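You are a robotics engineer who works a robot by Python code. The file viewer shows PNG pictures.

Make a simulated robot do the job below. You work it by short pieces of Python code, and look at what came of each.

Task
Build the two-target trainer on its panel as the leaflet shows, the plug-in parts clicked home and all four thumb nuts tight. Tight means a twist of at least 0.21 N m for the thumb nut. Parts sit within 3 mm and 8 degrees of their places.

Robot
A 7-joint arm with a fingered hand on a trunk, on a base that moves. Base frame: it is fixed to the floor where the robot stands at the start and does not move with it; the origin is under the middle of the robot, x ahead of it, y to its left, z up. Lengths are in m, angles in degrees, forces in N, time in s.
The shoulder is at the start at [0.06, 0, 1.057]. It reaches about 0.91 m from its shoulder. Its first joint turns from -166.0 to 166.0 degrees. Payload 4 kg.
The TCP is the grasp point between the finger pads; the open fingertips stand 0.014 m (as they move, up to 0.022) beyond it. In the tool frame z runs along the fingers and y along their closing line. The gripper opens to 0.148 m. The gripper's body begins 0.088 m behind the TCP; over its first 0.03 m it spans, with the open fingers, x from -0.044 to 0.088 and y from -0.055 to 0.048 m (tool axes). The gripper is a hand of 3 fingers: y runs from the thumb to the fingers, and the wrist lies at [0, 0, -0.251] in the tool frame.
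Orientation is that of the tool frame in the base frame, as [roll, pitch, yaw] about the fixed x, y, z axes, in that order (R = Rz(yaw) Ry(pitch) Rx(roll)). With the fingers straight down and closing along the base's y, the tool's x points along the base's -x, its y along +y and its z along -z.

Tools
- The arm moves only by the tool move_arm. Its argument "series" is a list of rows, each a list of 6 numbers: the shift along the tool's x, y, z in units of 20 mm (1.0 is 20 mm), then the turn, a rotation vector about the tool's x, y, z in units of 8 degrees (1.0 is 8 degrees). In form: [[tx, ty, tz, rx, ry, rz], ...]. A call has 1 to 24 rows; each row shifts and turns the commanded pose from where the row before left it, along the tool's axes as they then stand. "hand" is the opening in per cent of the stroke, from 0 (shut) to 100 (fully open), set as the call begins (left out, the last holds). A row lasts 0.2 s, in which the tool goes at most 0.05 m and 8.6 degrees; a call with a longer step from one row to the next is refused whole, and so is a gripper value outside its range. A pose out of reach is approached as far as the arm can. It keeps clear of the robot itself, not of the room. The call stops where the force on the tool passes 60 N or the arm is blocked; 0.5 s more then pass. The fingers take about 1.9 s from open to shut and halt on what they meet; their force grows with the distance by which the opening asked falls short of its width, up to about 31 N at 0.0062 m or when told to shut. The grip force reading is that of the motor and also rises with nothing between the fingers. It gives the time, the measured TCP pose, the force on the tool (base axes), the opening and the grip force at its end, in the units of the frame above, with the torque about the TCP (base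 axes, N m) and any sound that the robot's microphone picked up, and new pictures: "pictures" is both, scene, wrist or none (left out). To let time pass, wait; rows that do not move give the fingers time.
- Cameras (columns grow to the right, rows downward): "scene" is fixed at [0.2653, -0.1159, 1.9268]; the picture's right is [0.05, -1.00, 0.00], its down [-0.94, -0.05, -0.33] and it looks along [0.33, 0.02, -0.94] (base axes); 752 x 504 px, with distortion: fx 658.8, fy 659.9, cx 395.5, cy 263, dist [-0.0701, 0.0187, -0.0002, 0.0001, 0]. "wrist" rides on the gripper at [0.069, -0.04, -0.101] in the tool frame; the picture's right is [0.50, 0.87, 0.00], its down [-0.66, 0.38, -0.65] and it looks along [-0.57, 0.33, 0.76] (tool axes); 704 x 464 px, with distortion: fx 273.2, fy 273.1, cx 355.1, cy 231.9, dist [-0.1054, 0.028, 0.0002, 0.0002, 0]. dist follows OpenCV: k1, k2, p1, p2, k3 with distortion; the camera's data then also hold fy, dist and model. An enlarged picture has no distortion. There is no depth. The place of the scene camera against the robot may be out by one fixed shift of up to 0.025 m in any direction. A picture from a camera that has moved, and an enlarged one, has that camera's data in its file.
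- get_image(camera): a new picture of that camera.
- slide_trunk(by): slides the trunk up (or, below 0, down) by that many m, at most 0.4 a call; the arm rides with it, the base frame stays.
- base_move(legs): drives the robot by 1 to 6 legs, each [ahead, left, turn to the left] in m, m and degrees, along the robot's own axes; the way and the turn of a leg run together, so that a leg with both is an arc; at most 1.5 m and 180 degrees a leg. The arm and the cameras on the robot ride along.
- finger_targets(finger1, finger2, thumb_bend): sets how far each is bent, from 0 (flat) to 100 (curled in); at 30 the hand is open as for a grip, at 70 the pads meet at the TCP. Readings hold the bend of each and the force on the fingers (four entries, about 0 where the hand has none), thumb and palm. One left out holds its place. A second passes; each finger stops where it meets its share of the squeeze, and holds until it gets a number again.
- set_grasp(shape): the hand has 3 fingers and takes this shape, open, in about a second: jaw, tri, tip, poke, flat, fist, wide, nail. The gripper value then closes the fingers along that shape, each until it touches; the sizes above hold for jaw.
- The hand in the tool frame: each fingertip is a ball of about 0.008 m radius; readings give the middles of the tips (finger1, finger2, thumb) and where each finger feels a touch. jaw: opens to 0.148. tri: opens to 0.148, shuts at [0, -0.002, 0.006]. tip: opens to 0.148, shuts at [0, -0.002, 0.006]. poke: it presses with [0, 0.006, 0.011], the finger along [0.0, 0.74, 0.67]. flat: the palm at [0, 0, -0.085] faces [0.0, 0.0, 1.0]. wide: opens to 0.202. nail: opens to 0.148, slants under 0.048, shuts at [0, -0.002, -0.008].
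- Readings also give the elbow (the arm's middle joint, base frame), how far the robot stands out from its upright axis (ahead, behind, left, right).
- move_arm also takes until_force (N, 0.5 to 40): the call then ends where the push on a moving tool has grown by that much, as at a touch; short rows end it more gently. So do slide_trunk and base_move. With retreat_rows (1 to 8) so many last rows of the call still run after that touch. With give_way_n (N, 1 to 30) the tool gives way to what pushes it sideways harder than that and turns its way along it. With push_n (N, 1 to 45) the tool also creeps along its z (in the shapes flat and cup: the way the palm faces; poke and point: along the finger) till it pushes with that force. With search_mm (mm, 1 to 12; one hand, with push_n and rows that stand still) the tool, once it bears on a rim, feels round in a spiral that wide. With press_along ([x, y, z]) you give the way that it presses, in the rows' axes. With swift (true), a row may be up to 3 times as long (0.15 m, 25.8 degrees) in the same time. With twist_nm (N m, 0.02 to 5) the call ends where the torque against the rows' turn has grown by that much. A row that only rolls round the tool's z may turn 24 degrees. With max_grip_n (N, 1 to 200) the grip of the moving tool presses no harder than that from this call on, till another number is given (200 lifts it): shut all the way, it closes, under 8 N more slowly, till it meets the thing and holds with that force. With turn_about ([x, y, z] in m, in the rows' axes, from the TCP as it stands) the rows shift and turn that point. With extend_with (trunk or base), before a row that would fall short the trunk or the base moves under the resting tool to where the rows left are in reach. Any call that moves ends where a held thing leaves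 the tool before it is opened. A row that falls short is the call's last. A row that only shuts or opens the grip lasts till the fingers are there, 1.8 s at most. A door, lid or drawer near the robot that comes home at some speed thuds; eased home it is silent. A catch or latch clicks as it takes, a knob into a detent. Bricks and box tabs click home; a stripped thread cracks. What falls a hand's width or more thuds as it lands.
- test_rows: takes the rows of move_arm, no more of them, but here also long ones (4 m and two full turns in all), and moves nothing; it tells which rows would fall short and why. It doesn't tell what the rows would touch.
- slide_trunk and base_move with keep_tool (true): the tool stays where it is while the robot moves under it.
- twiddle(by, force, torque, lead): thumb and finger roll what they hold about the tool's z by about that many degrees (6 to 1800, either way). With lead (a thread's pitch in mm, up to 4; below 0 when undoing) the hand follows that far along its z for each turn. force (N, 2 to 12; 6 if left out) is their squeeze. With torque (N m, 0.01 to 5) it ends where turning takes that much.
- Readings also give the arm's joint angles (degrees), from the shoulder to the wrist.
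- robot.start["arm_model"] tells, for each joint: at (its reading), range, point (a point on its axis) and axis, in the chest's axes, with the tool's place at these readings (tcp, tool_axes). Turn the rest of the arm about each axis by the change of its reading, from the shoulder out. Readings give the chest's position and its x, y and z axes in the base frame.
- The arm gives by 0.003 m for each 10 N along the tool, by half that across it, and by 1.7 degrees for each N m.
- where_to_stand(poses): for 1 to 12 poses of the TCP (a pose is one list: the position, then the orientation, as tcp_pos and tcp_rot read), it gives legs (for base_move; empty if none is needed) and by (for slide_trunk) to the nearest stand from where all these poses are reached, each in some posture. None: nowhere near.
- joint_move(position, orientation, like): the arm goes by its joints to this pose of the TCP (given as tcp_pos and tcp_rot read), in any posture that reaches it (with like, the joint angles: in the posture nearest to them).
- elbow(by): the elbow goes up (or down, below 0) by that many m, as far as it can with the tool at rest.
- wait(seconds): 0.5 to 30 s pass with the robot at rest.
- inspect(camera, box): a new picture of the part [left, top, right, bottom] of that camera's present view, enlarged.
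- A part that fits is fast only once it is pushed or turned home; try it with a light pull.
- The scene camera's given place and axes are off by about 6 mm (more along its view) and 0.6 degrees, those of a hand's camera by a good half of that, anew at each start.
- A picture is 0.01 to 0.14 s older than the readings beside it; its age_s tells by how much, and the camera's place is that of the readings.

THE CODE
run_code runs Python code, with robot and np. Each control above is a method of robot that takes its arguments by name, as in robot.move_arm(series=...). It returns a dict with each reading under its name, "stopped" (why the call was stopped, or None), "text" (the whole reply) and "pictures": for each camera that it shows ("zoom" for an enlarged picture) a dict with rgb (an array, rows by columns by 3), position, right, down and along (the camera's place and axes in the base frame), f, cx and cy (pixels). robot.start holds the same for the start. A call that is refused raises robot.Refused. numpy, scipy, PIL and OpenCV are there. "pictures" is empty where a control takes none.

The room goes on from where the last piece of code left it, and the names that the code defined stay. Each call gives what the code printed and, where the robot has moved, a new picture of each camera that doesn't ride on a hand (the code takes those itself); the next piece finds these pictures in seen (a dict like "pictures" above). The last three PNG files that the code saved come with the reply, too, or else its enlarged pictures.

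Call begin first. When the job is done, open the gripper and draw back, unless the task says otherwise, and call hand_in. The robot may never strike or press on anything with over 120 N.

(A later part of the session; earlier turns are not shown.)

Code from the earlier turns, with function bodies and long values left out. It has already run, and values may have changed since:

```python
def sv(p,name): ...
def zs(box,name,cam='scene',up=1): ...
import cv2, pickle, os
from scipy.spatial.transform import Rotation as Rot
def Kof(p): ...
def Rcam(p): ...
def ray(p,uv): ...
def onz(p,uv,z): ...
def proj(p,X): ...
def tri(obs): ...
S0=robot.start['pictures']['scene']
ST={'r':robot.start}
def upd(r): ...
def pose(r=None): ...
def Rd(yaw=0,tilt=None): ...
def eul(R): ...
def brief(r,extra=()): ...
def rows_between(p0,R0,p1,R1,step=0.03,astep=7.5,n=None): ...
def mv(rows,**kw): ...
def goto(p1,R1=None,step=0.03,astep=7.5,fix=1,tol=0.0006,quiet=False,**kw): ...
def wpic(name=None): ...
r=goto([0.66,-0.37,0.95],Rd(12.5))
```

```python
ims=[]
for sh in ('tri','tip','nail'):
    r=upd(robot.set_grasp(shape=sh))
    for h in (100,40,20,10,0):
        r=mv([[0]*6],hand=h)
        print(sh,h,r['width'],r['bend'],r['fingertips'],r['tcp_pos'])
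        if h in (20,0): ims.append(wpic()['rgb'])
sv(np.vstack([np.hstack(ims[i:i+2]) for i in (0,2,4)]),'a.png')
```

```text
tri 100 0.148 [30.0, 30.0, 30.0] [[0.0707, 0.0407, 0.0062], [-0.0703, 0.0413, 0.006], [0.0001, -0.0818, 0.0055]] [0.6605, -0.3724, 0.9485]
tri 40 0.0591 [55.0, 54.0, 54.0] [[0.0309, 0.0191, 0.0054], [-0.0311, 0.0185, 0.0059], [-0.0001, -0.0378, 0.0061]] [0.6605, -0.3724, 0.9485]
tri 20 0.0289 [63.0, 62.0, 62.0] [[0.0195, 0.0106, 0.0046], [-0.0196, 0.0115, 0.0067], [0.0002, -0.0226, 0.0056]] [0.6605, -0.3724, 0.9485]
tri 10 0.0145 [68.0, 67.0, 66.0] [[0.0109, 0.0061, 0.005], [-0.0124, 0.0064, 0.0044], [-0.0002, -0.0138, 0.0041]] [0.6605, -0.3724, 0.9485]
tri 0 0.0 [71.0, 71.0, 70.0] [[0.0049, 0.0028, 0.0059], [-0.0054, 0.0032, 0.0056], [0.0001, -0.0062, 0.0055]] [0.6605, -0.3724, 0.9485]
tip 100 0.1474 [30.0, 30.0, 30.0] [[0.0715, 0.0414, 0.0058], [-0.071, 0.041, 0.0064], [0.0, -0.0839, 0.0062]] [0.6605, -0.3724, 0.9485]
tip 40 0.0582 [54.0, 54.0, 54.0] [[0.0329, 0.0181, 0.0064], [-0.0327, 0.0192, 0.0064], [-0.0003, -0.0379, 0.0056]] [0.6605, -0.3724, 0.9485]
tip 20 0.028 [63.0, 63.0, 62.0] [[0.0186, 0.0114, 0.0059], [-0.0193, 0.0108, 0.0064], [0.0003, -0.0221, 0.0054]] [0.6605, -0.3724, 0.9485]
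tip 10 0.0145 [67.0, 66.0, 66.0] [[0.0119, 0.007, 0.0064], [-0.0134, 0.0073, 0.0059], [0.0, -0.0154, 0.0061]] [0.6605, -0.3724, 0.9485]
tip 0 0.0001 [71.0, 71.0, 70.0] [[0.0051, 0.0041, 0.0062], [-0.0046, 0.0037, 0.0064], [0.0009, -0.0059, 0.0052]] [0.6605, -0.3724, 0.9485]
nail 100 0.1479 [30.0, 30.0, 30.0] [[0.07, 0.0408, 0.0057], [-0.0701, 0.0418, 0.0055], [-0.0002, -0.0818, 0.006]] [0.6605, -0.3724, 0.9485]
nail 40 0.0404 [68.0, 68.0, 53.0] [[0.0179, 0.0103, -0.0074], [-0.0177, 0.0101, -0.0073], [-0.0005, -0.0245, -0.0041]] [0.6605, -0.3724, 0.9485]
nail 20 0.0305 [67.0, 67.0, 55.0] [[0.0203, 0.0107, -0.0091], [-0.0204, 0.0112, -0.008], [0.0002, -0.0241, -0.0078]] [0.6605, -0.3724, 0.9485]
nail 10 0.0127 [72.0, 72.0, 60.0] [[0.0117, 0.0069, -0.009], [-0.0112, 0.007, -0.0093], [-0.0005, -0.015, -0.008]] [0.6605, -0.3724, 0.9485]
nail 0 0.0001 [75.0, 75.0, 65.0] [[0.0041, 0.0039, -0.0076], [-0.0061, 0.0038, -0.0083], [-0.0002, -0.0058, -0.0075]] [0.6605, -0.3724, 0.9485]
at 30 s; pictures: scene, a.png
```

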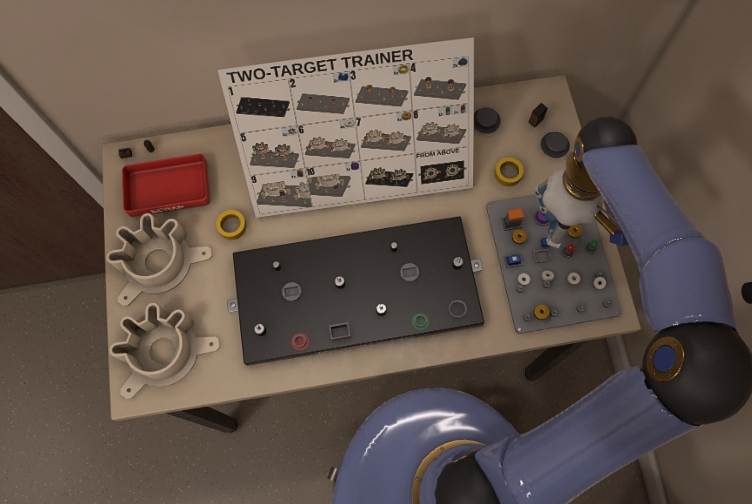

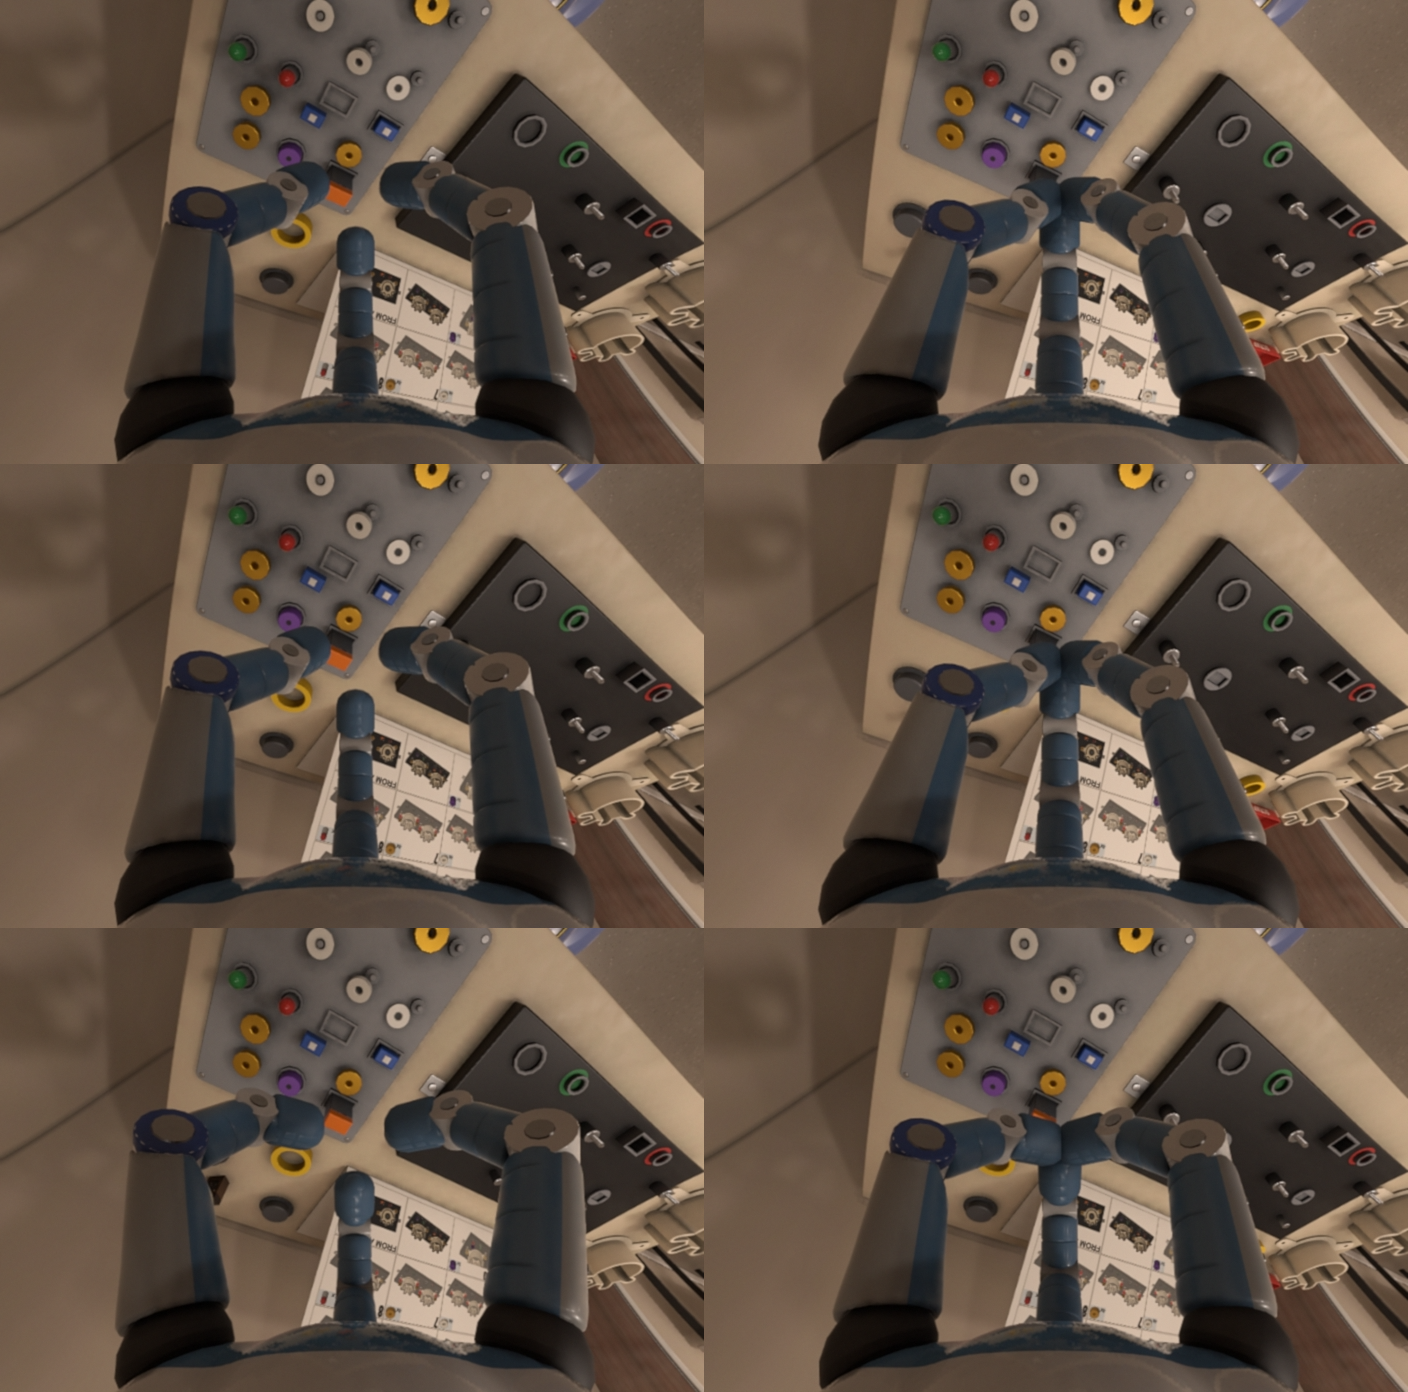

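```python
r=upd(robot.set_grasp(shape='tip'))
r=goto([0.725,-0.375,0.85],Rd(12.5))
W=wpic('a.png')
def zoomat(X,p=None,cam='wrist',w=None,size=None):
    p=p or (wpic() if cam=='wrist' else S0)
    H,Wd=p['rgb'].shape[:2]
    uv=proj(p,X)
    if size is not None:
        dd=(np.array(X)-p['position'])@p['along']
        w=max(Wd/6,size*p['f']/dd*Wd/H)
    w=min(w or Wd/6,Wd); h=w*H/Wd
    l=float(np.clip(uv[0]-w/2,0,Wd-w)); t=float(np.clip(uv[1]-h/2,0,H-h))
    z=robot.inspect(camera=cam,box=[int(l),int(t),int(min(Wd,l+w)),int(min(H,t+h))])['pictures']['zoom']
    return z
LM={'b1':onz(S0,(514,258),.742),'b2':onz(S0,(547,241),.742),'pu':onz(S0,(544,214),.745)}
print(LM)
z1=zoomat(LM['b2'],W); sv(z1,'b.png'); print({k:v for k,v in z1.items() if k!='rgb'})
z1=zoomat(LM['pu'],W); sv(z1,'c.png')
```

```text
t=32.3 p=[0.725, -0.3754, 0.8497] rot=[180.0, 0.0, -167.7] F=[-0.5, 0.5, -0.4] T=[-0.01, 0.0, 0.04] w=0.1471 g=0.1 stop=None
{'b1': array([ 0.7017, -0.3218,  0.742 ]), 'b2': array([ 0.7399, -0.3863,  0.742 ]), 'pu': array([ 0.7952, -0.3813,  0.745 ])}
{'position': array([ 0.6669, -0.4295,  0.9485]), 'right': array([-0.6737,  0.739 ,  0.0029]), 'down': array([0.5604, 0.5083, 0.654 ]), 'along': array([ 0.4818,  0.4421, -0.7566]), 'f': 1529.0, 'cx': 489.3, 'cy': 763.8, 'age_s': 0.048}
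at 32 s; pictures: scene, a.png, b.png, c.png
```

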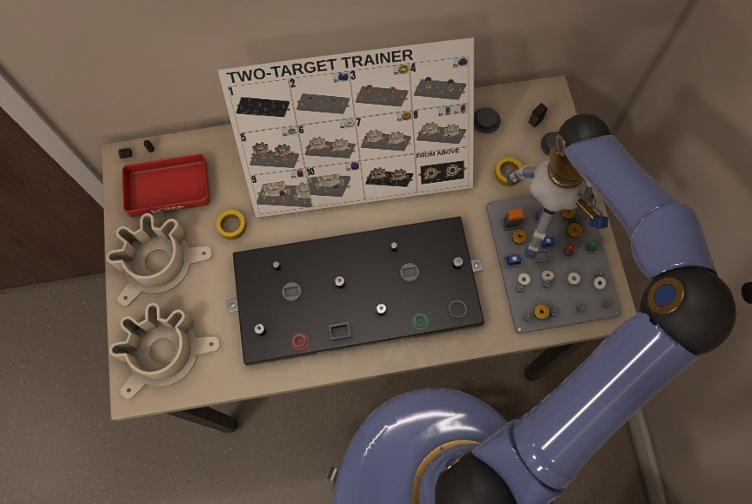

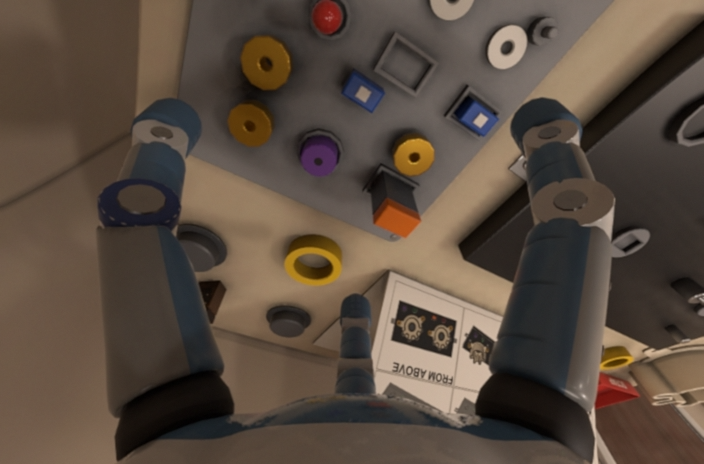

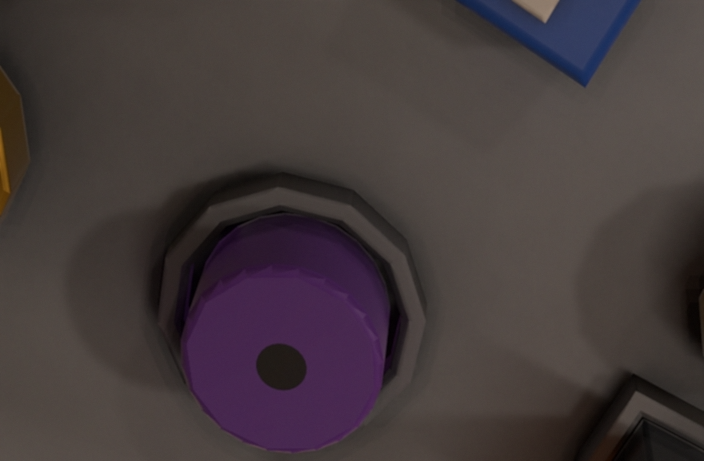

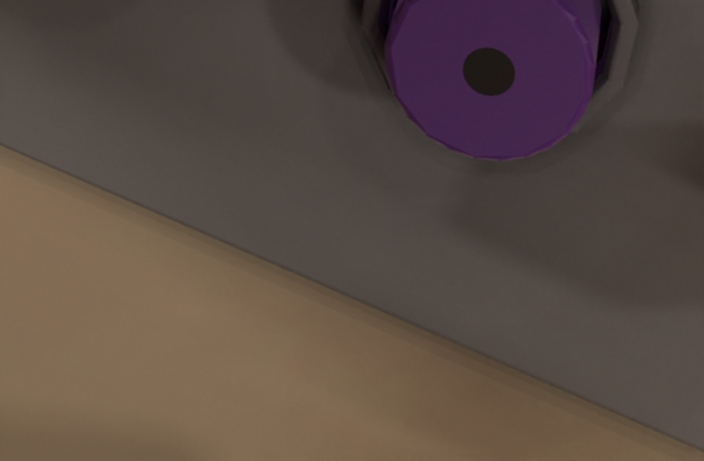

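```python
W2=W
W1=dict(W2); W1['position']=W2['position']+np.array([0.6605-0.725,-0.3724+0.3754,0.9485-0.8497])
for n,a,b,c in [('b1',(514,258),(387,131),(479,118)),('b2',(547,241),(312,118),(363,94)),('pu',(544,214),(289,159),(318,161))]:
    print(n,tri([(W1,b),(W2,c)]),tri([(S0,a),(W2,c)]))
    LM[n]=tri([(W1,b),(W2,c)])[0]
```

```text
b1 (array([ 0.654 , -0.3352,  0.777 ]), [0.00019559915054123973, 0.0001955991505411745]) (array([ 0.67  , -0.3245,  0.7797]), [0.019589714969009592, 0.019589714969009794])
b2 (array([ 0.6931, -0.3989,  0.7805]), [0.00015212105962936608, 0.0001521210596294759]) (array([ 0.7104, -0.3875,  0.7729]), [0.018428658473405343, 0.018428658473405378])
pu (array([ 0.7471, -0.3905,  0.7743]), [3.686715204213259e-05, 3.6867152042127835e-05]) (array([ 0.7814, -0.3812,  0.7373]), [0.0157135097489161, 0.01571350974891617])
at 32 s; pictures: none, as the robot has not moved
```

```python
def det(z,kind):
    im=cv2.GaussianBlur(z['rgb'],(3,3),0).astype(float)
    R_,G_,B_=im[...,0],im[...,1],im[...,2]
    if kind=='b': m=(B_>R_*1.35)&(B_>G_*1.3)&(B_>45)
    else: m=(B_>G_*1.5)&(R_>G_*1.4)&(B_>35)
    m=cv2.morphologyEx(m.astype(np.uint8),cv2.MORPH_OPEN,np.ones((3,3),np.uint8))
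    cs,hi=cv2.findContours(m,cv2.RETR_CCOMP,cv2.CHAIN_APPROX_NONE)
    best=None
    if hi is None: return None
    for c,h in zip(cs,hi[0]):
        if h[3]>=0 and cv2.contourArea(c)>150:
            M=cv2.moments(c); uv=np.array([M['m10']/M['m00'],M['m01']/M['m00']])
            d=np.linalg.norm(uv-[352,232])
            if best is None or d<best[0]: best=(d,uv,M['m00'])
    return best
CAL=[]
def calshot():
    p=wpic(); out={'pose':pose(),'full':p,'z':{}}
    for n,X in LM.items():
        uv=proj(p,X)
        if not(20<uv[0]<684 and 12<uv[1]<380): continue
        z=zoomat(X,p); d=det(z,n[0])
        if d is not None: out['z'][n]=(z,d[1],d[2])
    CAL.append(out); print({n:(v[1].round(1),round(v[2])) for n,v in out['z'].items()})
calshot()
c0=np.array([0.695,-0.37,0.87])
for yaw,dz,tilt in [(60,0,None),(100,0.01,None),(12.5,0.05,None),(-40,0,None),(-90,0.0,None),(-140,0,None),(-190,0.0,None)]:
    r=goto(c0+[0,0,dz],Rd(yaw,tilt),astep=8,fix=0); calshot()
print(r['text'])
```

```text
{'b1': (array([347.7, 254.1]), 4612), 'b2': (array([353.4, 239.2]), 5920), 'pu': (array([361.2, 242.3]), 1924)}
t=34.0 p=[0.6943, -0.3722, 0.8716] rot=[-180.0, 0.0, -119.7] F=[-0.1, 0.4, 0.2] T=[-0.01, 0.0, -0.02] w=0.1471 g=0.0 stop=None
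{'b1': (array([331.6, 249.6]), 2620), 'b2': (array([332. , 240.4]), 4424), 'pu': (array([353.7, 249.2]), 1994)}
t=35.5 p=[0.6956, -0.3682, 0.8812] rot=[-179.9, 0.1, -80.0] F=[-0.7, -0.9, -0.5] T=[0.02, 0.0, 0.01] w=0.1471 g=0.1 stop=None
{'b1': (array([339.1, 232.7]), 2546), 'b2': (array([333.2, 221.2]), 3978), 'pu': (array([363.3, 238. ]), 3534)}
t=38.3 p=[0.6943, -0.371, 0.9201] rot=[-180.0, 0.1, -167.8] F=[0.1, -0.3, -0.1] T=[-0.02, -0.04, -0.03] w=0.1471 g=0.0 stop=None
{'b1': (array([349.7, 257.8]), 2530), 'b2': (array([362.6, 248.9]), 2820), 'pu': (array([363.5, 246.6]), 1048)}
t=40.1 p=[0.6942, -0.3677, 0.8701] rot=[-179.7, -0.2, 140.2] F=[0.2, 0.2, 0.3] T=[0.01, -0.04, -0.01] w=0.1471 g=0.1 stop=None
{'b1': (array([378.8, 253.4]), 4908), 'b2': (array([390.3, 239.4]), 3749), 'pu': (array([364.2, 249.5]), 1134)}
t=41.8 p=[0.6947, -0.3715, 0.8695] rot=[-180.0, 0.0, 89.9] F=[-0.1, -1.0, -0.5] T=[0.02, -0.03, 0.03] w=0.1471 g=0.0 stop=None
{'b1': (array([387.2, 219.5]), 5012), 'b2': (array([386.9, 216.2]), 3010), 'pu': (array([358.9, 247.7]), 1184)}
t=43.7 p=[0.6959, -0.3686, 0.8693] rot=[179.8, 0.0, 40.1] F=[-0.8, 0.7, 0.0] T=[0.0, 0.03, 0.02] w=0.1471 g=0.1 stop=None
{'b1': (array([372.1, 207.4]), 3916), 'b2': (array([374.5, 199.2]), 2918), 'pu': (array([362.4, 243.2]), 1616)}
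t=45.5 p=[0.6937, -0.3716, 0.8718] rot=[-179.8, 0.1, -10.1] F=[-0.8, -0.5, 0.0] T=[-0.03, 0.01, -0.02] w=0.1471 g=0.2 stop=None
{'b1': (array([352.3, 211.4]), 2960), 'b2': (array([349.6, 197.2]), 3440), 'pu': (array([358. , 238.1]), 2392)}
t: 45.5
tcp_pos: [0.6937, -0.3716, 0.8718]
tcp_rot: [-179.8, 0.1, -10.1]
force: [-0.8, -0.5, 0.0]
torque: [-0.03, 0.01, -0.02]
width: 0.1471
gripper_force: 0.2
shape: tip
bend: [30.0, 30.0, 30.0]
finger forces: [0.1, 0.0, 0.1, 0.1, 0.0, 0.1]
fingertips: [[0.0713, 0.0417, 0.0065], [-0.0703, 0.0413, 0.0061], [-0.0005, -0.0814, 0.0052]]
joint angles: [-114.2, -44.6, -128.0, 100.7, -41.5, 56.1, 115.2]
elbow: [0.4131, -0.4219, 1.2832]
joints allow a turn about the tool's z of: [60.0, -300.0]
trunk travel left (down, up): [-0.492, 0.098]
robot x, y, heading: [0.1825, -0.2478, 12.6]
stands out: [0.581, 0.346, 0.319, 0.318]
chest position: [0.1821, -0.2506, 1.0558]
chest axes: [[0.9769, 0.2137, 0.0001], [-0.2137, 0.9769, 0.0002], [0.0, -0.0002, 1.0]]
at 45 s; pictures: scene, 092_zoom.png, 093_zoom.png, 094_zoom.png
```

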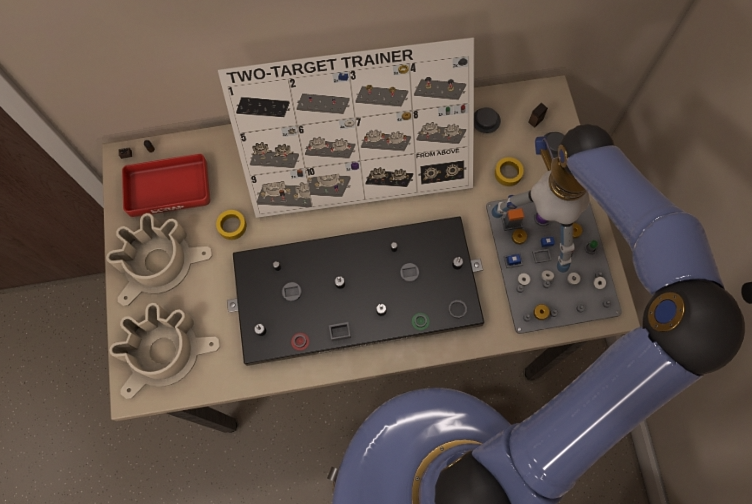

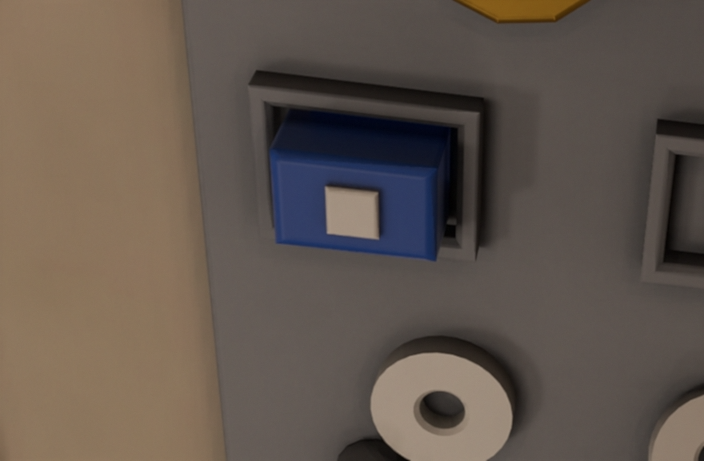

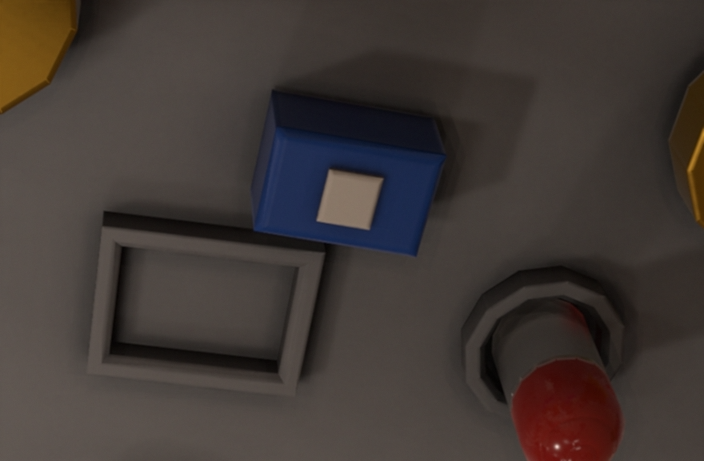

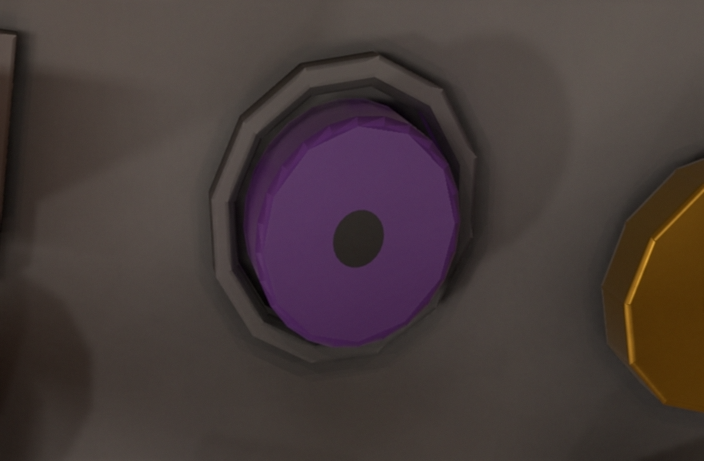

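```python
for pp,yaw,tilt in [(c0+[0,0,0.0],-140,[15,0,0]),(c0+[0,0,0.0],-100,[0,-15,0]),(c0+[0,0,0.0],-50,[-15,0,0]),(c0+[0,0,-0.01],0,[0,12,0]),(c0+[-0.01,0,-0.035],12.5,None),(c0+[-0.04,-0.03,0.0],12.5,[0,-15,0]),(c0+[0,0,0.09],12.5,None)]:
    r=goto(pp,Rd(yaw,tilt),astep=8,fix=0); calshot()
from scipy.optimize import least_squares
def corr(p,x):
    q=dict(p); Rc=Rcam(p); Rn=Rc@Rot.from_rotvec(x[3:6]).as_matrix()
    q['position']=np.array(p['position'])+Rc@x[:3]; q['right'],q['down'],q['along']=Rn.T
    return q
names=list(LM)
def res(x):
    out=[]
    for c in CAL:
        for n,(z,uv,a) in c['z'].items():
            X=x[6+3*names.index(n):9+3*names.index(n)]
            q=corr(z,x); d=(X-q['position'])@q['along']
            out+=list((proj(q,X)-uv)*d/z['f']*1000)
    return np.array(out)
x0=np.r_[np.zeros(6),np.concatenate([LM[n] for n in names])]
s=least_squares(res,x0,x_scale=0.001,loss='soft_l1',f_scale=0.5)
print(s.x[:3]*1000,np.degrees(s.x[3:6]),s.x[6:].reshape(-1,3)); print(res(s.x).std()); print(res(s.x).round(2).reshape(-1,6) if len(res(s.x))%6==0 else res(s.x).round(2))
J=s.jac; print(np.sqrt(np.diag(np.linalg.inv(J.T@J)))*res(s.x).std()*1000)
sv(wpic(),'a.png')
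```

```text
t=47.2 p=[0.698, -0.3697, 0.8693] rot=[-168.8, -9.8, 39.5] F=[-0.2, 0.2, -0.2] T=[-0.01, 0.02, 0.02] w=0.1471 g=0.1 stop=None
{'b1': (array([363.3, 207.6]), 3482), 'b2': (array([364.2, 201.3]), 2986), 'pu': (array([351.2, 238.1]), 1650)}
t=48.9 p=[0.6939, -0.3696, 0.8701] rot=[165.4, -2.4, 80.2] F=[0.0, -0.1, 0.1] T=[0.02, -0.02, 0.01] w=0.1471 g=0.0 stop=None
{'b1': (array([385.4, 213.8]), 5768), 'b2': (array([378.1, 208.4]), 3044), 'pu': (array([362.7, 245.7]), 1136)}
t=50.6 p=[0.6944, -0.3711, 0.8698] rot=[-170.4, 11.2, 130.9] F=[-0.9, -0.2, 0.6] T=[-0.02, 0.0, 0.01] w=0.1471 g=0.1 stop=None
{'b1': (array([368.8, 238. ]), 5786), 'b2': (array([374.9, 230.4]), 3248), 'pu': (array([345.2, 249.3]), 1073)}
t=52.4 p=[0.6949, -0.3683, 0.8585] rot=[180.0, -11.7, -179.8] F=[0.0, 0.6, 1.1] T=[0.0, 0.0, 0.02] w=0.1471 g=0.1 stop=None
{'b1': (array([358.9, 257.2]), 3671), 'b2': (array([370.2, 252.2]), 4080), 'pu': (array([362. , 248.7]), 1482)}
t=53.5 p=[0.6854, -0.3707, 0.8349] rot=[-179.5, -0.5, -167.7] F=[-0.1, 1.3, -0.2] T=[0.01, 0.0, 0.01] w=0.1471 g=0.1 stop=None
{'b1': (array([343.4, 244.4]), 4328), 'b2': (array([358.8, 232.4]), 5390), 'pu': (array([352.9, 243.4]), 1564)}
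t=54.4 p=[0.6546, -0.398, 0.8701] rot=[-176.8, 14.7, -167.2] F=[-0.4, -0.8, 0.8] T=[-0.01, -0.03, -0.01] w=0.1471 g=0.1 stop=None
{'b1': (array([342.1, 253.8]), 2692), 'b2': (array([355.1, 237. ]), 2780), 'pu': (array([349.2, 256.1]), 783)}
t=55.6 p=[0.6957, -0.3723, 0.9616] rot=[179.7, 0.3, -167.6] F=[0.1, 0.7, 0.3] T=[0.02, -0.03, 0.01] w=0.1471 g=0.1 stop=None
{'b1': (array([337.3, 253.9]), 2044), 'b2': (array([352. , 251.1]), 2152), 'pu': (array([354.7, 245.2]), 868)}
[-1.9422  3.3351  2.4118] [0.5366 0.437  0.1214] [[ 0.6565 -0.3335  0.7791]
 [ 0.6957 -0.3971  0.7789]
 [ 0.7465 -0.3902  0.7808]]
0.5195804074980771
[[-0.23  0.23  0.13  0.3   0.05  0.27]
 [ 0.43 -0.7   0.52 -0.88  0.51 -0.99]
 [-1.01  0.16 -0.82 -0.4  -0.42 -0.32]
 [-0.99 -0.11 -0.66 -0.09 -0.84 -0.08]
 [-0.8  -0.67 -1.14 -0.25 -1.24 -0.01]
 [-0.14 -0.01 -0.35 -0.05 -0.58 -0.17]
 [-0.33  0.11 -0.46  0.25 -0.66  0.17]
 [-0.32  0.31 -0.19  0.01 -0.27 -0.08]
 [ 0.75  0.17  0.71 -0.04  0.33 -0.16]
 [ 0.87 -0.2   0.54  0.19  0.38  0.32]
 [ 0.3   0.58  0.66  0.34  0.51  0.02]
 [-0.44 -0.69 -0.28 -0.6  -0.38 -0.58]
 [ 0.65  0.92  0.69  0.91  0.26  0.98]
 [ 0.09 -0.16  0.37  0.    0.38  0.12]
 [ 0.79  0.18  0.79  0.07  0.65  0.19]]
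[1.1454 0.8546 1.2413 3.4189 5.9012 5.8505 0.4678 0.3781 0.9014 0.2564 0.2521 0.9015 0.4224 0.3675 0.9093]
at 56 s; pictures: scene, a.png
```

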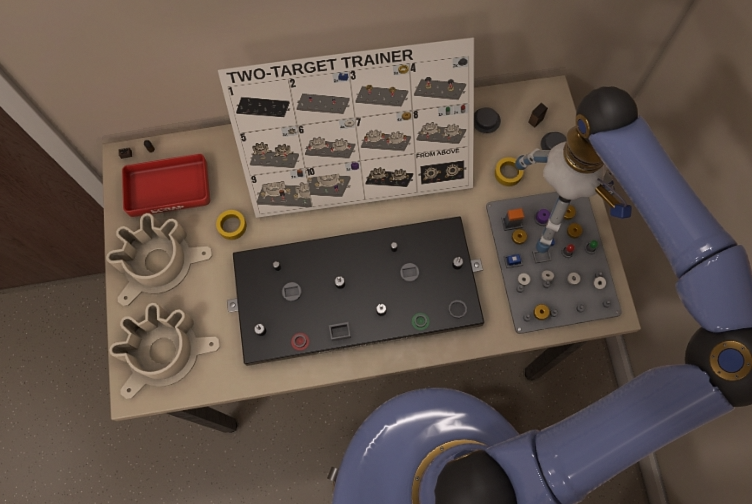

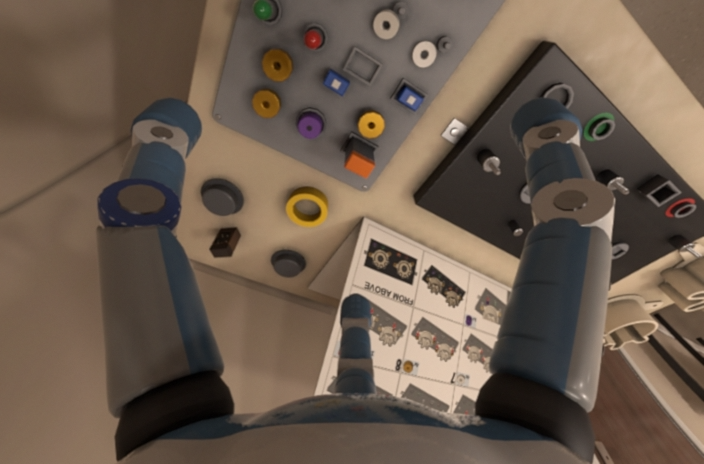

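```python
def shiftcam(p,dx,piv):
    q=dict(p); Rn=Rot.from_rotvec(dx[3:6]).as_matrix()
    q['position']=piv+Rn@(np.array(p['position'])-piv)+dx[:3]
    for k in ('right','down','along'): q[k]=Rn@np.array(p[k])
    return q
def res2(x,st=0.0005,sr=np.radians(0.1)):
    out=list(x[:3]/0.004)+list(x[3:6]/np.radians(0.4))
    for i,c in enumerate(CAL):
        dx=x[15+6*i:21+6*i]; out+=list(dx[:3]/st)+list(dx[3:]/sr)
        for n,(z,uv,a) in c['z'].items():
            X=x[6+3*names.index(n):9+3*names.index(n)]
            q=shiftcam(corr(z,x),dx,c['pose'][0]); d=(X-q['position'])@q['along']
            out+=list((proj(q,X)-uv)*d/z['f']/0.00008)
    return np.array(out)
s2=least_squares(res2,np.r_[s.x,np.zeros(6*len(CAL))],x_scale=0.001)
print(s2.x[:3]*1000,np.degrees(s2.x[3:6]),s2.x[6:15].reshape(-1,3),s2.cost*2,len(s2.fun)-len(s2.x))
J=s2.jac; print(np.sqrt(np.diag(np.linalg.inv(J.T@J)))[:15]*1000)
D=s2.x[15:].reshape(-1,6); print(D[:,:3].std(0)*1000,np.degrees(D[:,3:]).std(0))
# camera in tool frame as given
for c in CAL[:4]:
    p,R=c['pose']; print(R.T@(c['full']['position']-p), Rot.from_matrix(R.T@Rcam(c['full'])).as_rotvec(degrees=True))
HE=s2.x[:6].copy()
for i,n in enumerate(names): LM[n]=s2.x[6+3*i:9+3*i]
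```

```text
[-0.0539  1.4963  1.6844] [ 0.0063 -0.0234 -0.062 ] [[ 0.6565 -0.3333  0.7789]
 [ 0.6956 -0.3971  0.7789]
 [ 0.7466 -0.3901  0.781 ]] 67.10589652683905 81
[0.5215 0.7083 0.9877 1.6636 3.4683 3.7931 0.2982 0.2963 0.9919 0.195  0.1843 0.988  0.2887 0.2888 0.9929]
[0.537  0.4236 0.5124] [0.0405 0.0398 0.0414]
[ 0.0683 -0.0405 -0.0988] [-37.0679 -21.1884  57.3531]
[ 0.0674 -0.0394 -0.101 ] [-36.7729 -21.3069  57.2714]
[ 0.0692 -0.0383 -0.1   ] [-36.9457 -21.2743  57.3618]
[ 0.0675 -0.0392 -0.101 ] [-36.8209 -21.2616  57.1607]
at 56 s; pictures: none, as the robot has not moved
```

```python
def camfix(p): return corr(p,HE)
def truepos():
    # tool shift implied by landmarks (orientation taken as given)
    p=wpic(); A=np.zeros((3,3));b=np.zeros(3)
    for n,X in LM.items():
        z=zoomat(X,p); d=det(z,n[0])
        if d is None: continue
        o,v=ray(camfix(z),d[1]); M=np.eye(3)-np.outer(v,v); A+=M; b+=M@(X-o)
    return p,np.linalg.solve(A,b)
r=goto([0.69,-0.37,0.85],Rd(12.5),fix=0)
for d in [None,None,[0,0,0],[0.001,0,0],[0.001,0,0],[0.001,0,0],[-0.001,0,0],[-0.001,0,0],[0,0.002,0],[0,-0.002,0],[0,0,-0.005],[0,0,0.005]]:
    if d is None: r=upd(robot.wait(seconds=0.5))
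    else:
        p0,R0=pose(); r=mv([list(R0.T@np.array(d)/0.02)+[0,0,0]])
    p,dd=truepos(); p0,R0=pose()
    print(d,r['t'],p0,r['tcp_rot'],'cam',p['position'],'vis',p['position']+dd,'intool',R0.T@(p['position']-p0))
sv(p,'a.png')
```

```text
t=57.0 p=[0.688, -0.3697, 0.847] rot=[179.9, -0.4, -167.5] F=[0.9, 0.8, 0.0] T=[-0.02, 0.03, -0.01] w=0.1471 g=0.1 stop=None
None 57.5 [ 0.6881 -0.3699  0.8472] [-180.0, -0.4, -167.5] cam [ 0.6299 -0.4239  0.9491] vis [ 0.6303 -0.4231  0.9489] intool [ 0.0692 -0.0401 -0.1014]
None 58.0 [ 0.6881 -0.3699  0.8472] [-180.0, -0.4, -167.5] cam [ 0.6299 -0.4239  0.9491] vis [ 0.6304 -0.423   0.9489] intool [ 0.0692 -0.0401 -0.1014]
[0, 0, 0] 58.2 [ 0.6881 -0.3699  0.8472] [-180.0, -0.4, -167.5] cam [ 0.6299 -0.4239  0.9491] vis [ 0.6304 -0.4231  0.9488] intool [ 0.0692 -0.0401 -0.1014]
[0.001, 0, 0] 58.6 [ 0.6884 -0.3698  0.8484] [-180.0, -0.4, -167.5] cam [ 0.6301 -0.4242  0.9485] vis [ 0.6305 -0.4242  0.9496] intool [ 0.0694 -0.0405 -0.0996]
[0.001, 0, 0] 59.1 [ 0.6899 -0.3693  0.8485] [-180.0, -0.5, -167.4] cam [ 0.6338 -0.4245  0.9501] vis [ 0.6329 -0.4239  0.9495] intool [ 0.0677 -0.0416 -0.101 ]
[0.001, 0, 0] 59.6 [ 0.6926 -0.3687  0.8503] [-180.0, -0.5, -167.4] cam [ 0.6343 -0.4241  0.95  ] vis [ 0.6346 -0.4238  0.9502] intool [ 0.0698 -0.0413 -0.0991]
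[-0.001, 0, 0] 60.0 [ 0.6914 -0.3688  0.8508] [-180.0, -0.4, -167.5] cam [ 0.634  -0.4236  0.95  ] vis [ 0.6337 -0.4237  0.951 ] intool [ 0.0686 -0.0411 -0.0987]
[-0.001, 0, 0] 60.4 [ 0.6901 -0.3703  0.8508] [-180.0, -0.4, -167.5] cam [ 0.6312 -0.4237  0.9503] vis [ 0.6329 -0.4242  0.9508] intool [ 0.0698 -0.0394 -0.099 ]
[0, 0.002, 0] 60.9 [ 0.6893 -0.3672  0.8511] [-180.0, -0.4, -167.5] cam [ 0.6325 -0.4228  0.9519] vis [ 0.6328 -0.4231  0.9516] intool [ 0.0682 -0.042  -0.1003]
[0, -0.002, 0] 61.6 [ 0.691  -0.3711  0.8511] [-180.0, -0.4, -167.5] cam [ 0.6315 -0.4241  0.9518] vis [ 0.6329 -0.4242  0.952 ] intool [ 0.0703 -0.0389 -0.1002]
[0, 0, -0.005] 62.0 [ 0.691  -0.3702  0.8465] [-180.0, -0.4, -167.4] cam [ 0.6323 -0.4254  0.9475] vis [ 0.633  -0.4247  0.9467] intool [ 0.07   -0.0411 -0.1005]
[0, 0, 0.005] 62.6 [ 0.6889 -0.3714  0.8503] [-180.0, -0.4, -167.5] cam [ 0.6325 -0.4246  0.9517] vis [ 0.6329 -0.4244  0.9518] intool [ 0.0673 -0.0397 -0.1009]
at 63 s; pictures: scene, a.png
```

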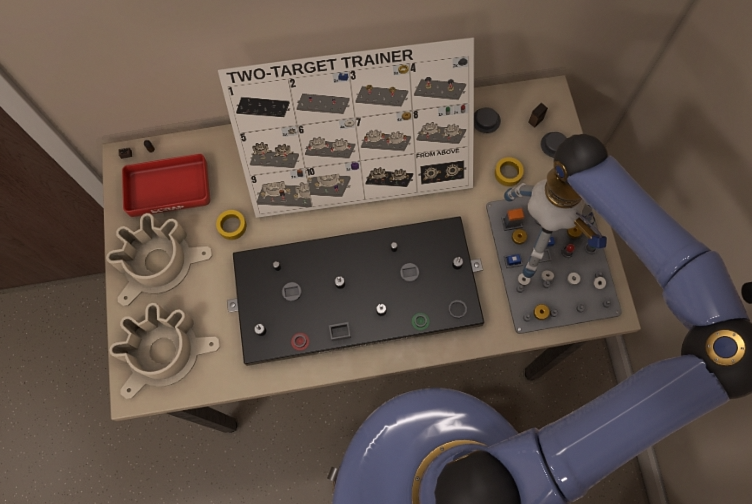

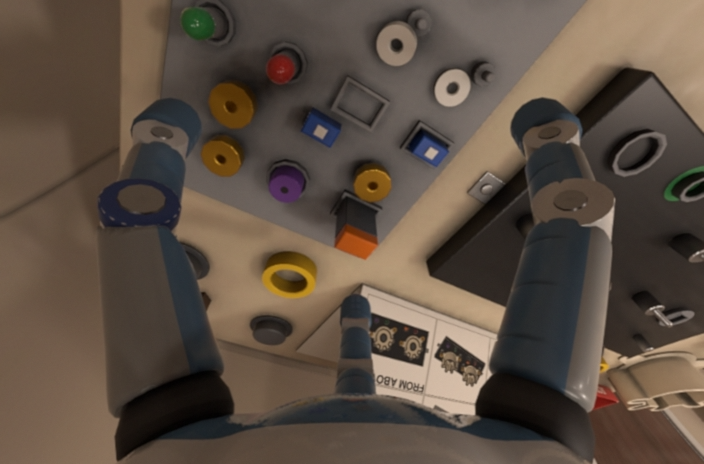

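```python
def szoom(uv,w=126):
    h=w*504/752; l=int(np.clip(uv[0]-w/2,0,752-w)); t=int(np.clip(uv[1]-h/2,0,504-h))
    return robot.inspect(camera='scene',box=[l,t,int(l+w),int(t+h)])['pictures']['zoom']
r=goto([0.60,-0.14,0.90],Rd(12.5),fix=0)
W=wpic('a.png')
for n,uv in [('b1',(514,258)),('b2',(547,241)),('pu',(544,214))]:
    o,v=ray(S0,uv); X=LM[n]; print(n,(X-o)-v*((X-o)@v))
z=robot.inspect(camera='wrist',box=[200,0,520,211])['pictures']['zoom']; sv(z,'b.png')
```

```text
t=64.9 p=[0.6005, -0.1371, 0.9019] rot=[-179.9, -0.2, -167.5] F=[0.4, -0.7, -0.1] T=[-0.02, -0.01, 0.05] w=0.1471 g=0.1 stop=None
b1 [-0.029  -0.0193 -0.0073]
b2 [-0.027  -0.0206 -0.0061]
pu [-0.0286 -0.0188 -0.0086]
at 65 s; pictures: scene, a.png, b.png
```

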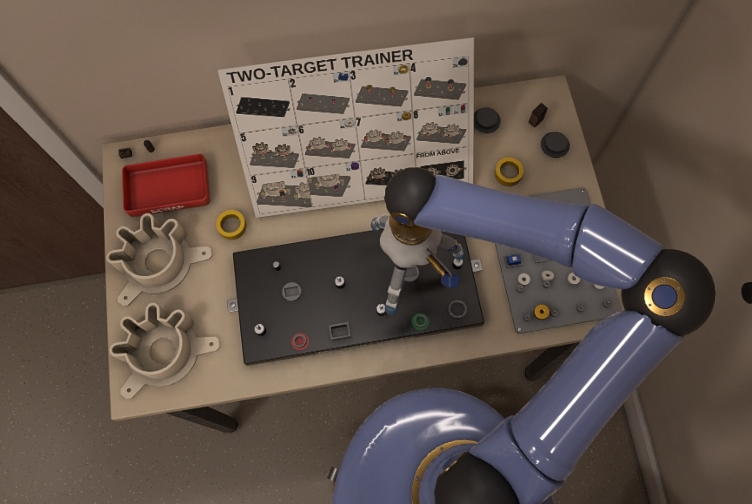

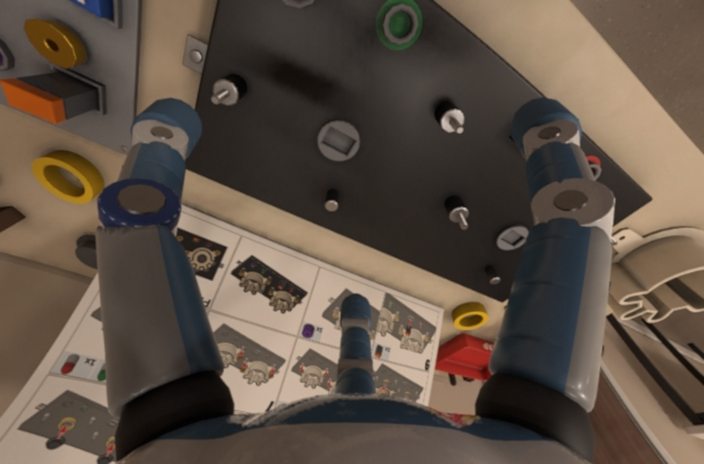

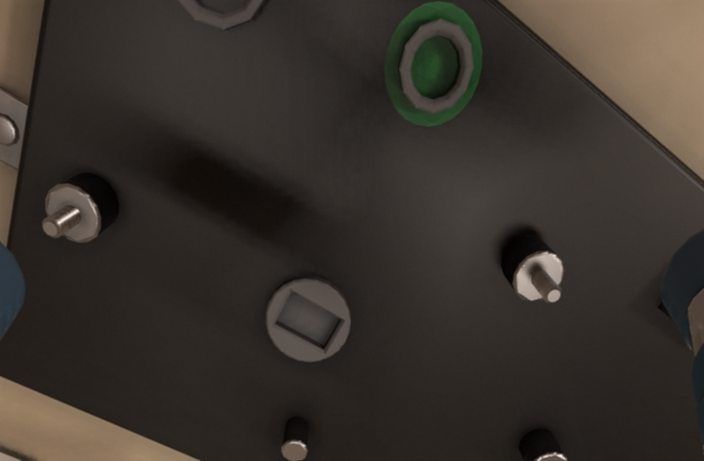

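```python
SC=dict(S0); SC['position']=S0['position']+np.array([-0.028,-0.0195,-0.007])
Wc=camfix(W)
F={}
for n,a,b in [('bossR',(409.5,271.5),(339,140)),('bossL',(291.5,291),(513,237)),('green',(420,320.5),(399,22)),('s4top',(459,259.5),(216,99)),('s3top',(381,306.5),(461,129)),('s2top',(339,278.5),(463,227)),('pinR',(394,245),(331,207)),('pinL',(276,264.5),(495,282)),('ringL',(231,222),(470,313)),('ringR',(510,170),(66,178))]:
    X,e=tri([(SC,a),(Wc,b)]); F[n]=X; print(n,X,np.round(e,4))
ims=[zoomat(F[n],W)['rgb'][:460,:700] for n in ('bossR','s4top','s3top','green')]
sv(np.vstack([np.hstack(ims[:2]),np.hstack(ims[2:])]),'a.png')
```

```text
bossR [ 0.6199 -0.1422  0.7816] [0.0011 0.0011]
bossL [0.5712 0.0684 0.7846] [0.0014 0.0014]
green [ 0.5294 -0.1659  0.7831] [0.0014 0.0014]
s4top [ 0.6326 -0.2274  0.8277] [0.0009 0.0009]
s3top [ 0.5429 -0.0951  0.8183] [0.0005 0.0005]
s2top [ 0.591  -0.0185  0.8176] [0.0011 0.0011]
pinR [ 0.6635 -0.1119  0.8025] [0.0002 0.0002]
pinL [0.616  0.0985 0.8026] [0.0005 0.0005]
ringL [0.705  0.2033 0.7616] [0.0054 0.0054]
ringR [ 0.8446 -0.3306  0.7666] [0.0006 0.0006]
at 65 s; pictures: a.png
```

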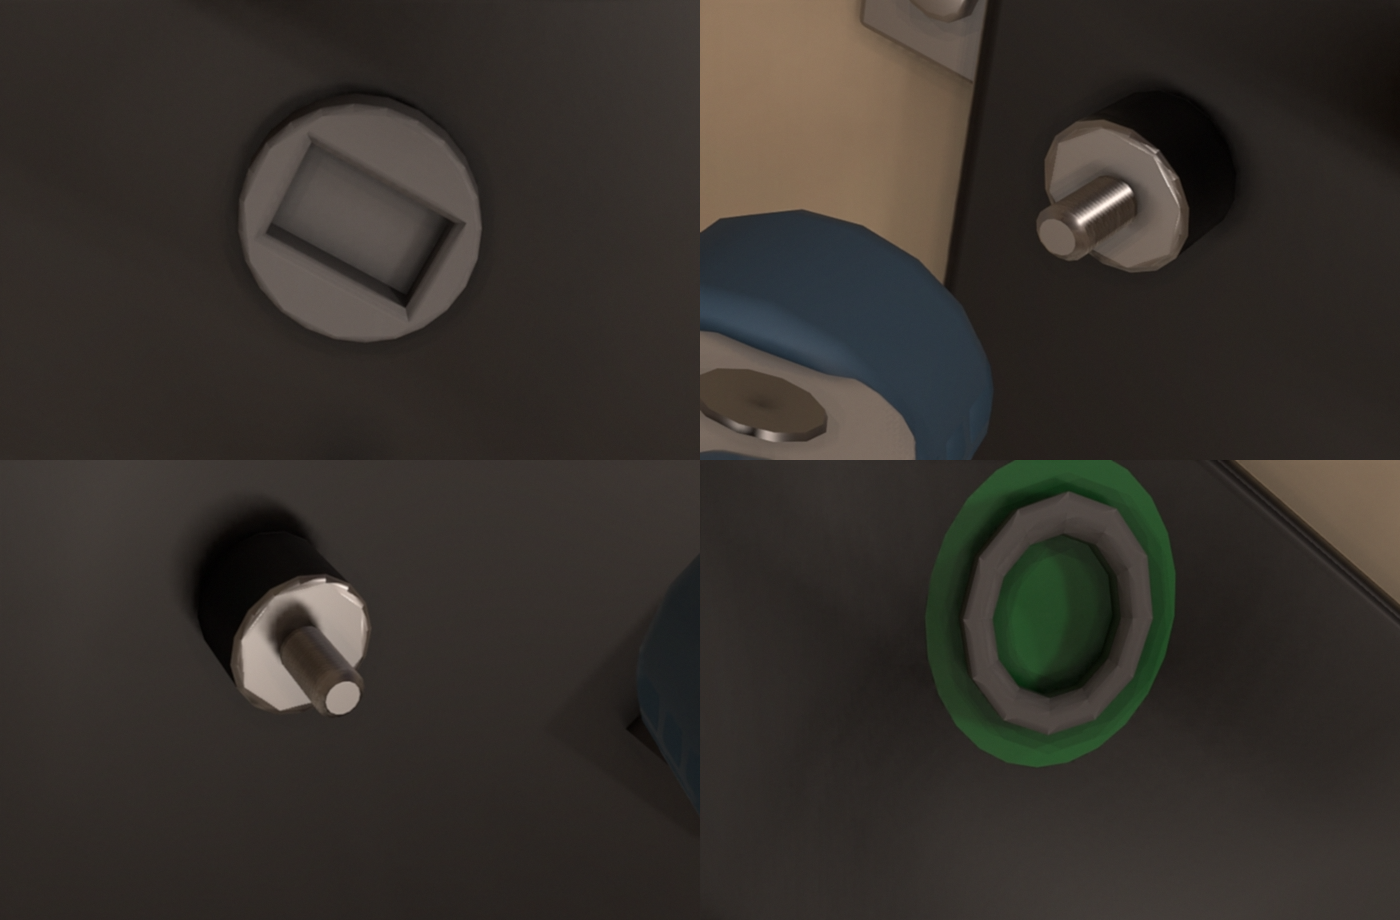

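```python
TH=12.6
def axes(th=None):
    t=np.radians(TH if th is None else th); return np.array([np.sin(t),-np.cos(t),0]),np.array([np.cos(t),np.sin(t),0])
def projv(p,X):
    Y=(X-np.array(p['position']))@Rcam(p); x=Y[...,0]/Y[...,2]; y=Y[...,1]/Y[...,2]
    if 'dist' in p:
        k1,k2,p1,p2,k3=p['dist']; r2=x*x+y*y; g=1+k1*r2+k2*r2*r2
        x,y=x*g+2*p1*x*y+p2*(r2+2*x*x), y*g+p1*(r2+2*y*y)+2*p2*x*y
    return np.stack([p['f']*x+p['cx'],p.get('fy',p['f'])*y+p['cy']],-1)
def samp(p,X,blur=0):
    uv=projv(p,X).astype(np.float32); im=p['rgb'].astype(np.float32)
    if blur: im=cv2.GaussianBlur(im,(0,0),blur)
    return cv2.remap(im,uv[...,0],uv[...,1],cv2.INTER_LINEAR,borderMode=cv2.BORDER_CONSTANT,borderValue=(np.nan,)*3)
def ortho(p,c,half=0.025,N=460,gain=None,grid=0.005):
    U,Nn=axes(); g=(np.arange(N)-(N-1)/2)*2*half/N
    X=np.array(c)+g[None,:,None]*U-g[:,None,None]*Nn
    im=samp(p,X); ok=np.isfinite(im); 
    if gain is None: gain=min(3,235/max(1,np.nanpercentile(im,99.5))) if ok.any() else 1
    im=np.clip(np.nan_to_num(im)*gain,0,255).astype(np.uint8).copy()
    if grid:
        for k in range(-int(half/grid),int(half/grid)+1):
            for j in range(-int(half/grid),int(half/grid)+1):
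                cv2.circle(im,(int(round((N-1)/2+k*grid*N/2/half)),int(round((N-1)/2+j*grid*N/2/half))),2 if (k==0 and j==0) else 1,(0,255,255) if (k or j) else (255,0,0),-1)
    return im
def fitcirc(p,c,r,srch=0.003,dr=0.0008,pol=0,chan=None,arc=None,n=72):
    c=np.array(c,float); a=np.linspace(0,2*np.pi,n,endpoint=False)
    if arc is not None: a=np.radians(np.linspace(arc[0],arc[1],n))
    E=np.stack([np.cos(a),np.sin(a),0*a],1)
    px=np.linalg.norm(c-p['position'])/p['f']; st=max(px*0.7,0.00005)
    def prof(c,lo,hi):
        rr=np.arange(max(lo,st),hi,st); im=samp(p,c+E[:,None,:]*rr[None,:,None],0.8)
        im=np.sqrt(im+8)
        g=np.gradient(im,axis=1)
        if chan is not None: s=g@np.array(chan,float)
        elif pol: s=-pol*g.sum(2)/1.7
        else: s=np.linalg.norm(g,axis=2)
        return rr,np.nan_to_num(s)
    rr,s=prof(c,r-dr-1.5*srch,r+dr+1.5*srch)
    s=np.clip(s,0,max(1e-6,np.percentile(s.max(1),50))); s=cv2.GaussianBlur(s,(5,1),1.0)
    gs=max(st,srch/16); g=np.arange(-srch,srch+1e-9,gs); rs=np.arange(r-dr,r+dr+1e-9,gs) if dr>0 else np.array([r])
    DX,DY,RR=np.meshgrid(g,g,rs,indexing='ij')
    de=DX[...,None]*E[:,0]+DY[...,None]*E[:,1]
    rad=de+np.sqrt(np.maximum(RR[...,None]**2-(DX**2+DY**2)[...,None]+de**2,0))
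    idx=np.clip(np.round((rad-rr[0])/st).astype(int),0,len(rr)-1)
    sc=s[np.arange(n),idx].sum(-1); k=np.unravel_index(sc.argmax(),sc.shape)
    c=c+[DX[k],DY[k],0]; r1=RR[k]
    for it in range(3):
        w=max(3*st,0.0004,0.03*r1); rr,s=prof(c,r1-w,r1+w+st)
        j=np.clip(s.argmax(1),1,len(rr)-2); i=np.arange(n); y0,y1,y2=s[i,j-1],s[i,j],s[i,j+1]
        off=np.clip(0.5*(y0-y2)/(y0-2*y1+y2-1e-9),-1,1); rm=rr[j]+off*st
        wt=np.clip(y1/max(1e-6,np.percentile(y1,70)),0,1)**2
        A=np.c_[E[:,:2],np.ones(n)]; ww=wt.copy()
        for _ in range(5):
            if dr>0: x=np.linalg.lstsq(A*ww[:,None],rm*ww,rcond=None)[0]
            else: x=np.r_[np.linalg.lstsq(A[:,:2]*ww[:,None],(rm-r)*ww,rcond=None)[0],r]
            e=rm-A@x; ww=wt/np.sqrt(1+(e/max(st,0.012*r1))**2)
        c=c+[x[0],x[1],0]; r1=x[2]
    q=float(np.mean((np.abs(e)<max(1.5*st,0.025*r1))&(wt>0.1)))
    return c,r1,q
def drawc(im,c0,half,c,r,col=(255,0,255)):
    U,Nn=axes(); N=im.shape[0]; k=N/2/half; d=np.array(c)-c0
    for a in np.linspace(0,2*np.pi,24,endpoint=False):
        cv2.circle(im,(int(round((N-1)/2+(d@U+r*np.cos(a))*k)),int(round((N-1)/2-(d@Nn+r*np.sin(a))*k))),1,col,-1)
    cv2.drawMarker(im,(int(round((N-1)/2+d@U*k)),int(round((N-1)/2-d@Nn*k))),col,cv2.MARKER_CROSS,8)
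def mont(ims,name,cols=3):
    h=max(i.shape[0] for i in ims); w=max(i.shape[1] for i in ims); rows=(len(ims)+cols-1)//cols; cols=min(cols,len(ims))
    M=np.zeros((rows*h,cols*w,3),np.uint8)
    for k,i in enumerate(ims): M[k//cols*h:k//cols*h+i.shape[0],k%cols*w:k%cols*w+i.shape[1]]=i
    sv(M,name)
def zw(X,W=None,size=None):
    W=W or wpic()
    return camfix(zoomat(np.array(X)-Rcam(W)@HE[:3],W,size=size))
ims=[]
for n,r0,half,kw in [('bossR',0.0142,0.02,dict(pol=1,dr=0.002)),('s4top',0.0017,0.01,dict(pol=1,dr=0.0005)),('s3top',0.0017,0.01,dict(pol=1,dr=0.0005)),('s2top',0.0017,0.01,dict(pol=1,dr=0.0005)),('green',0.014,0.02,dict(chan=[1,-2,1],dr=0.002)),('pinR',0.004,0.01,dict(pol=1,dr=0.001))]:
    z=zw(F[n],W); c,r1,q=fitcirc(z,F[n],r0,**kw); print(n,c,r1,q)
    im=ortho(z,F[n],half); drawc(im,F[n],half,c,r1); ims.append(im)
mont(ims,'a.png')
```

```text
bossR [ 0.6202 -0.1417  0.7816] 0.01780068067864756 0.9861111111111112
s4top [ 0.6344 -0.2272  0.8277] 0.0019889542521093887 0.9027777777777778
s3top [ 0.5443 -0.0946  0.8183] 0.0020478392623232366 1.0
s2top [ 0.591  -0.0177  0.8176] 0.0031235234777989996 0.4722222222222222
green [ 0.5297 -0.1662  0.7831] 0.015335448664314057 0.8888888888888888
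pinR [ 0.6626 -0.1121  0.8025] 0.005458040491429774 0.5833333333333334
at 65 s; pictures: a.png
```

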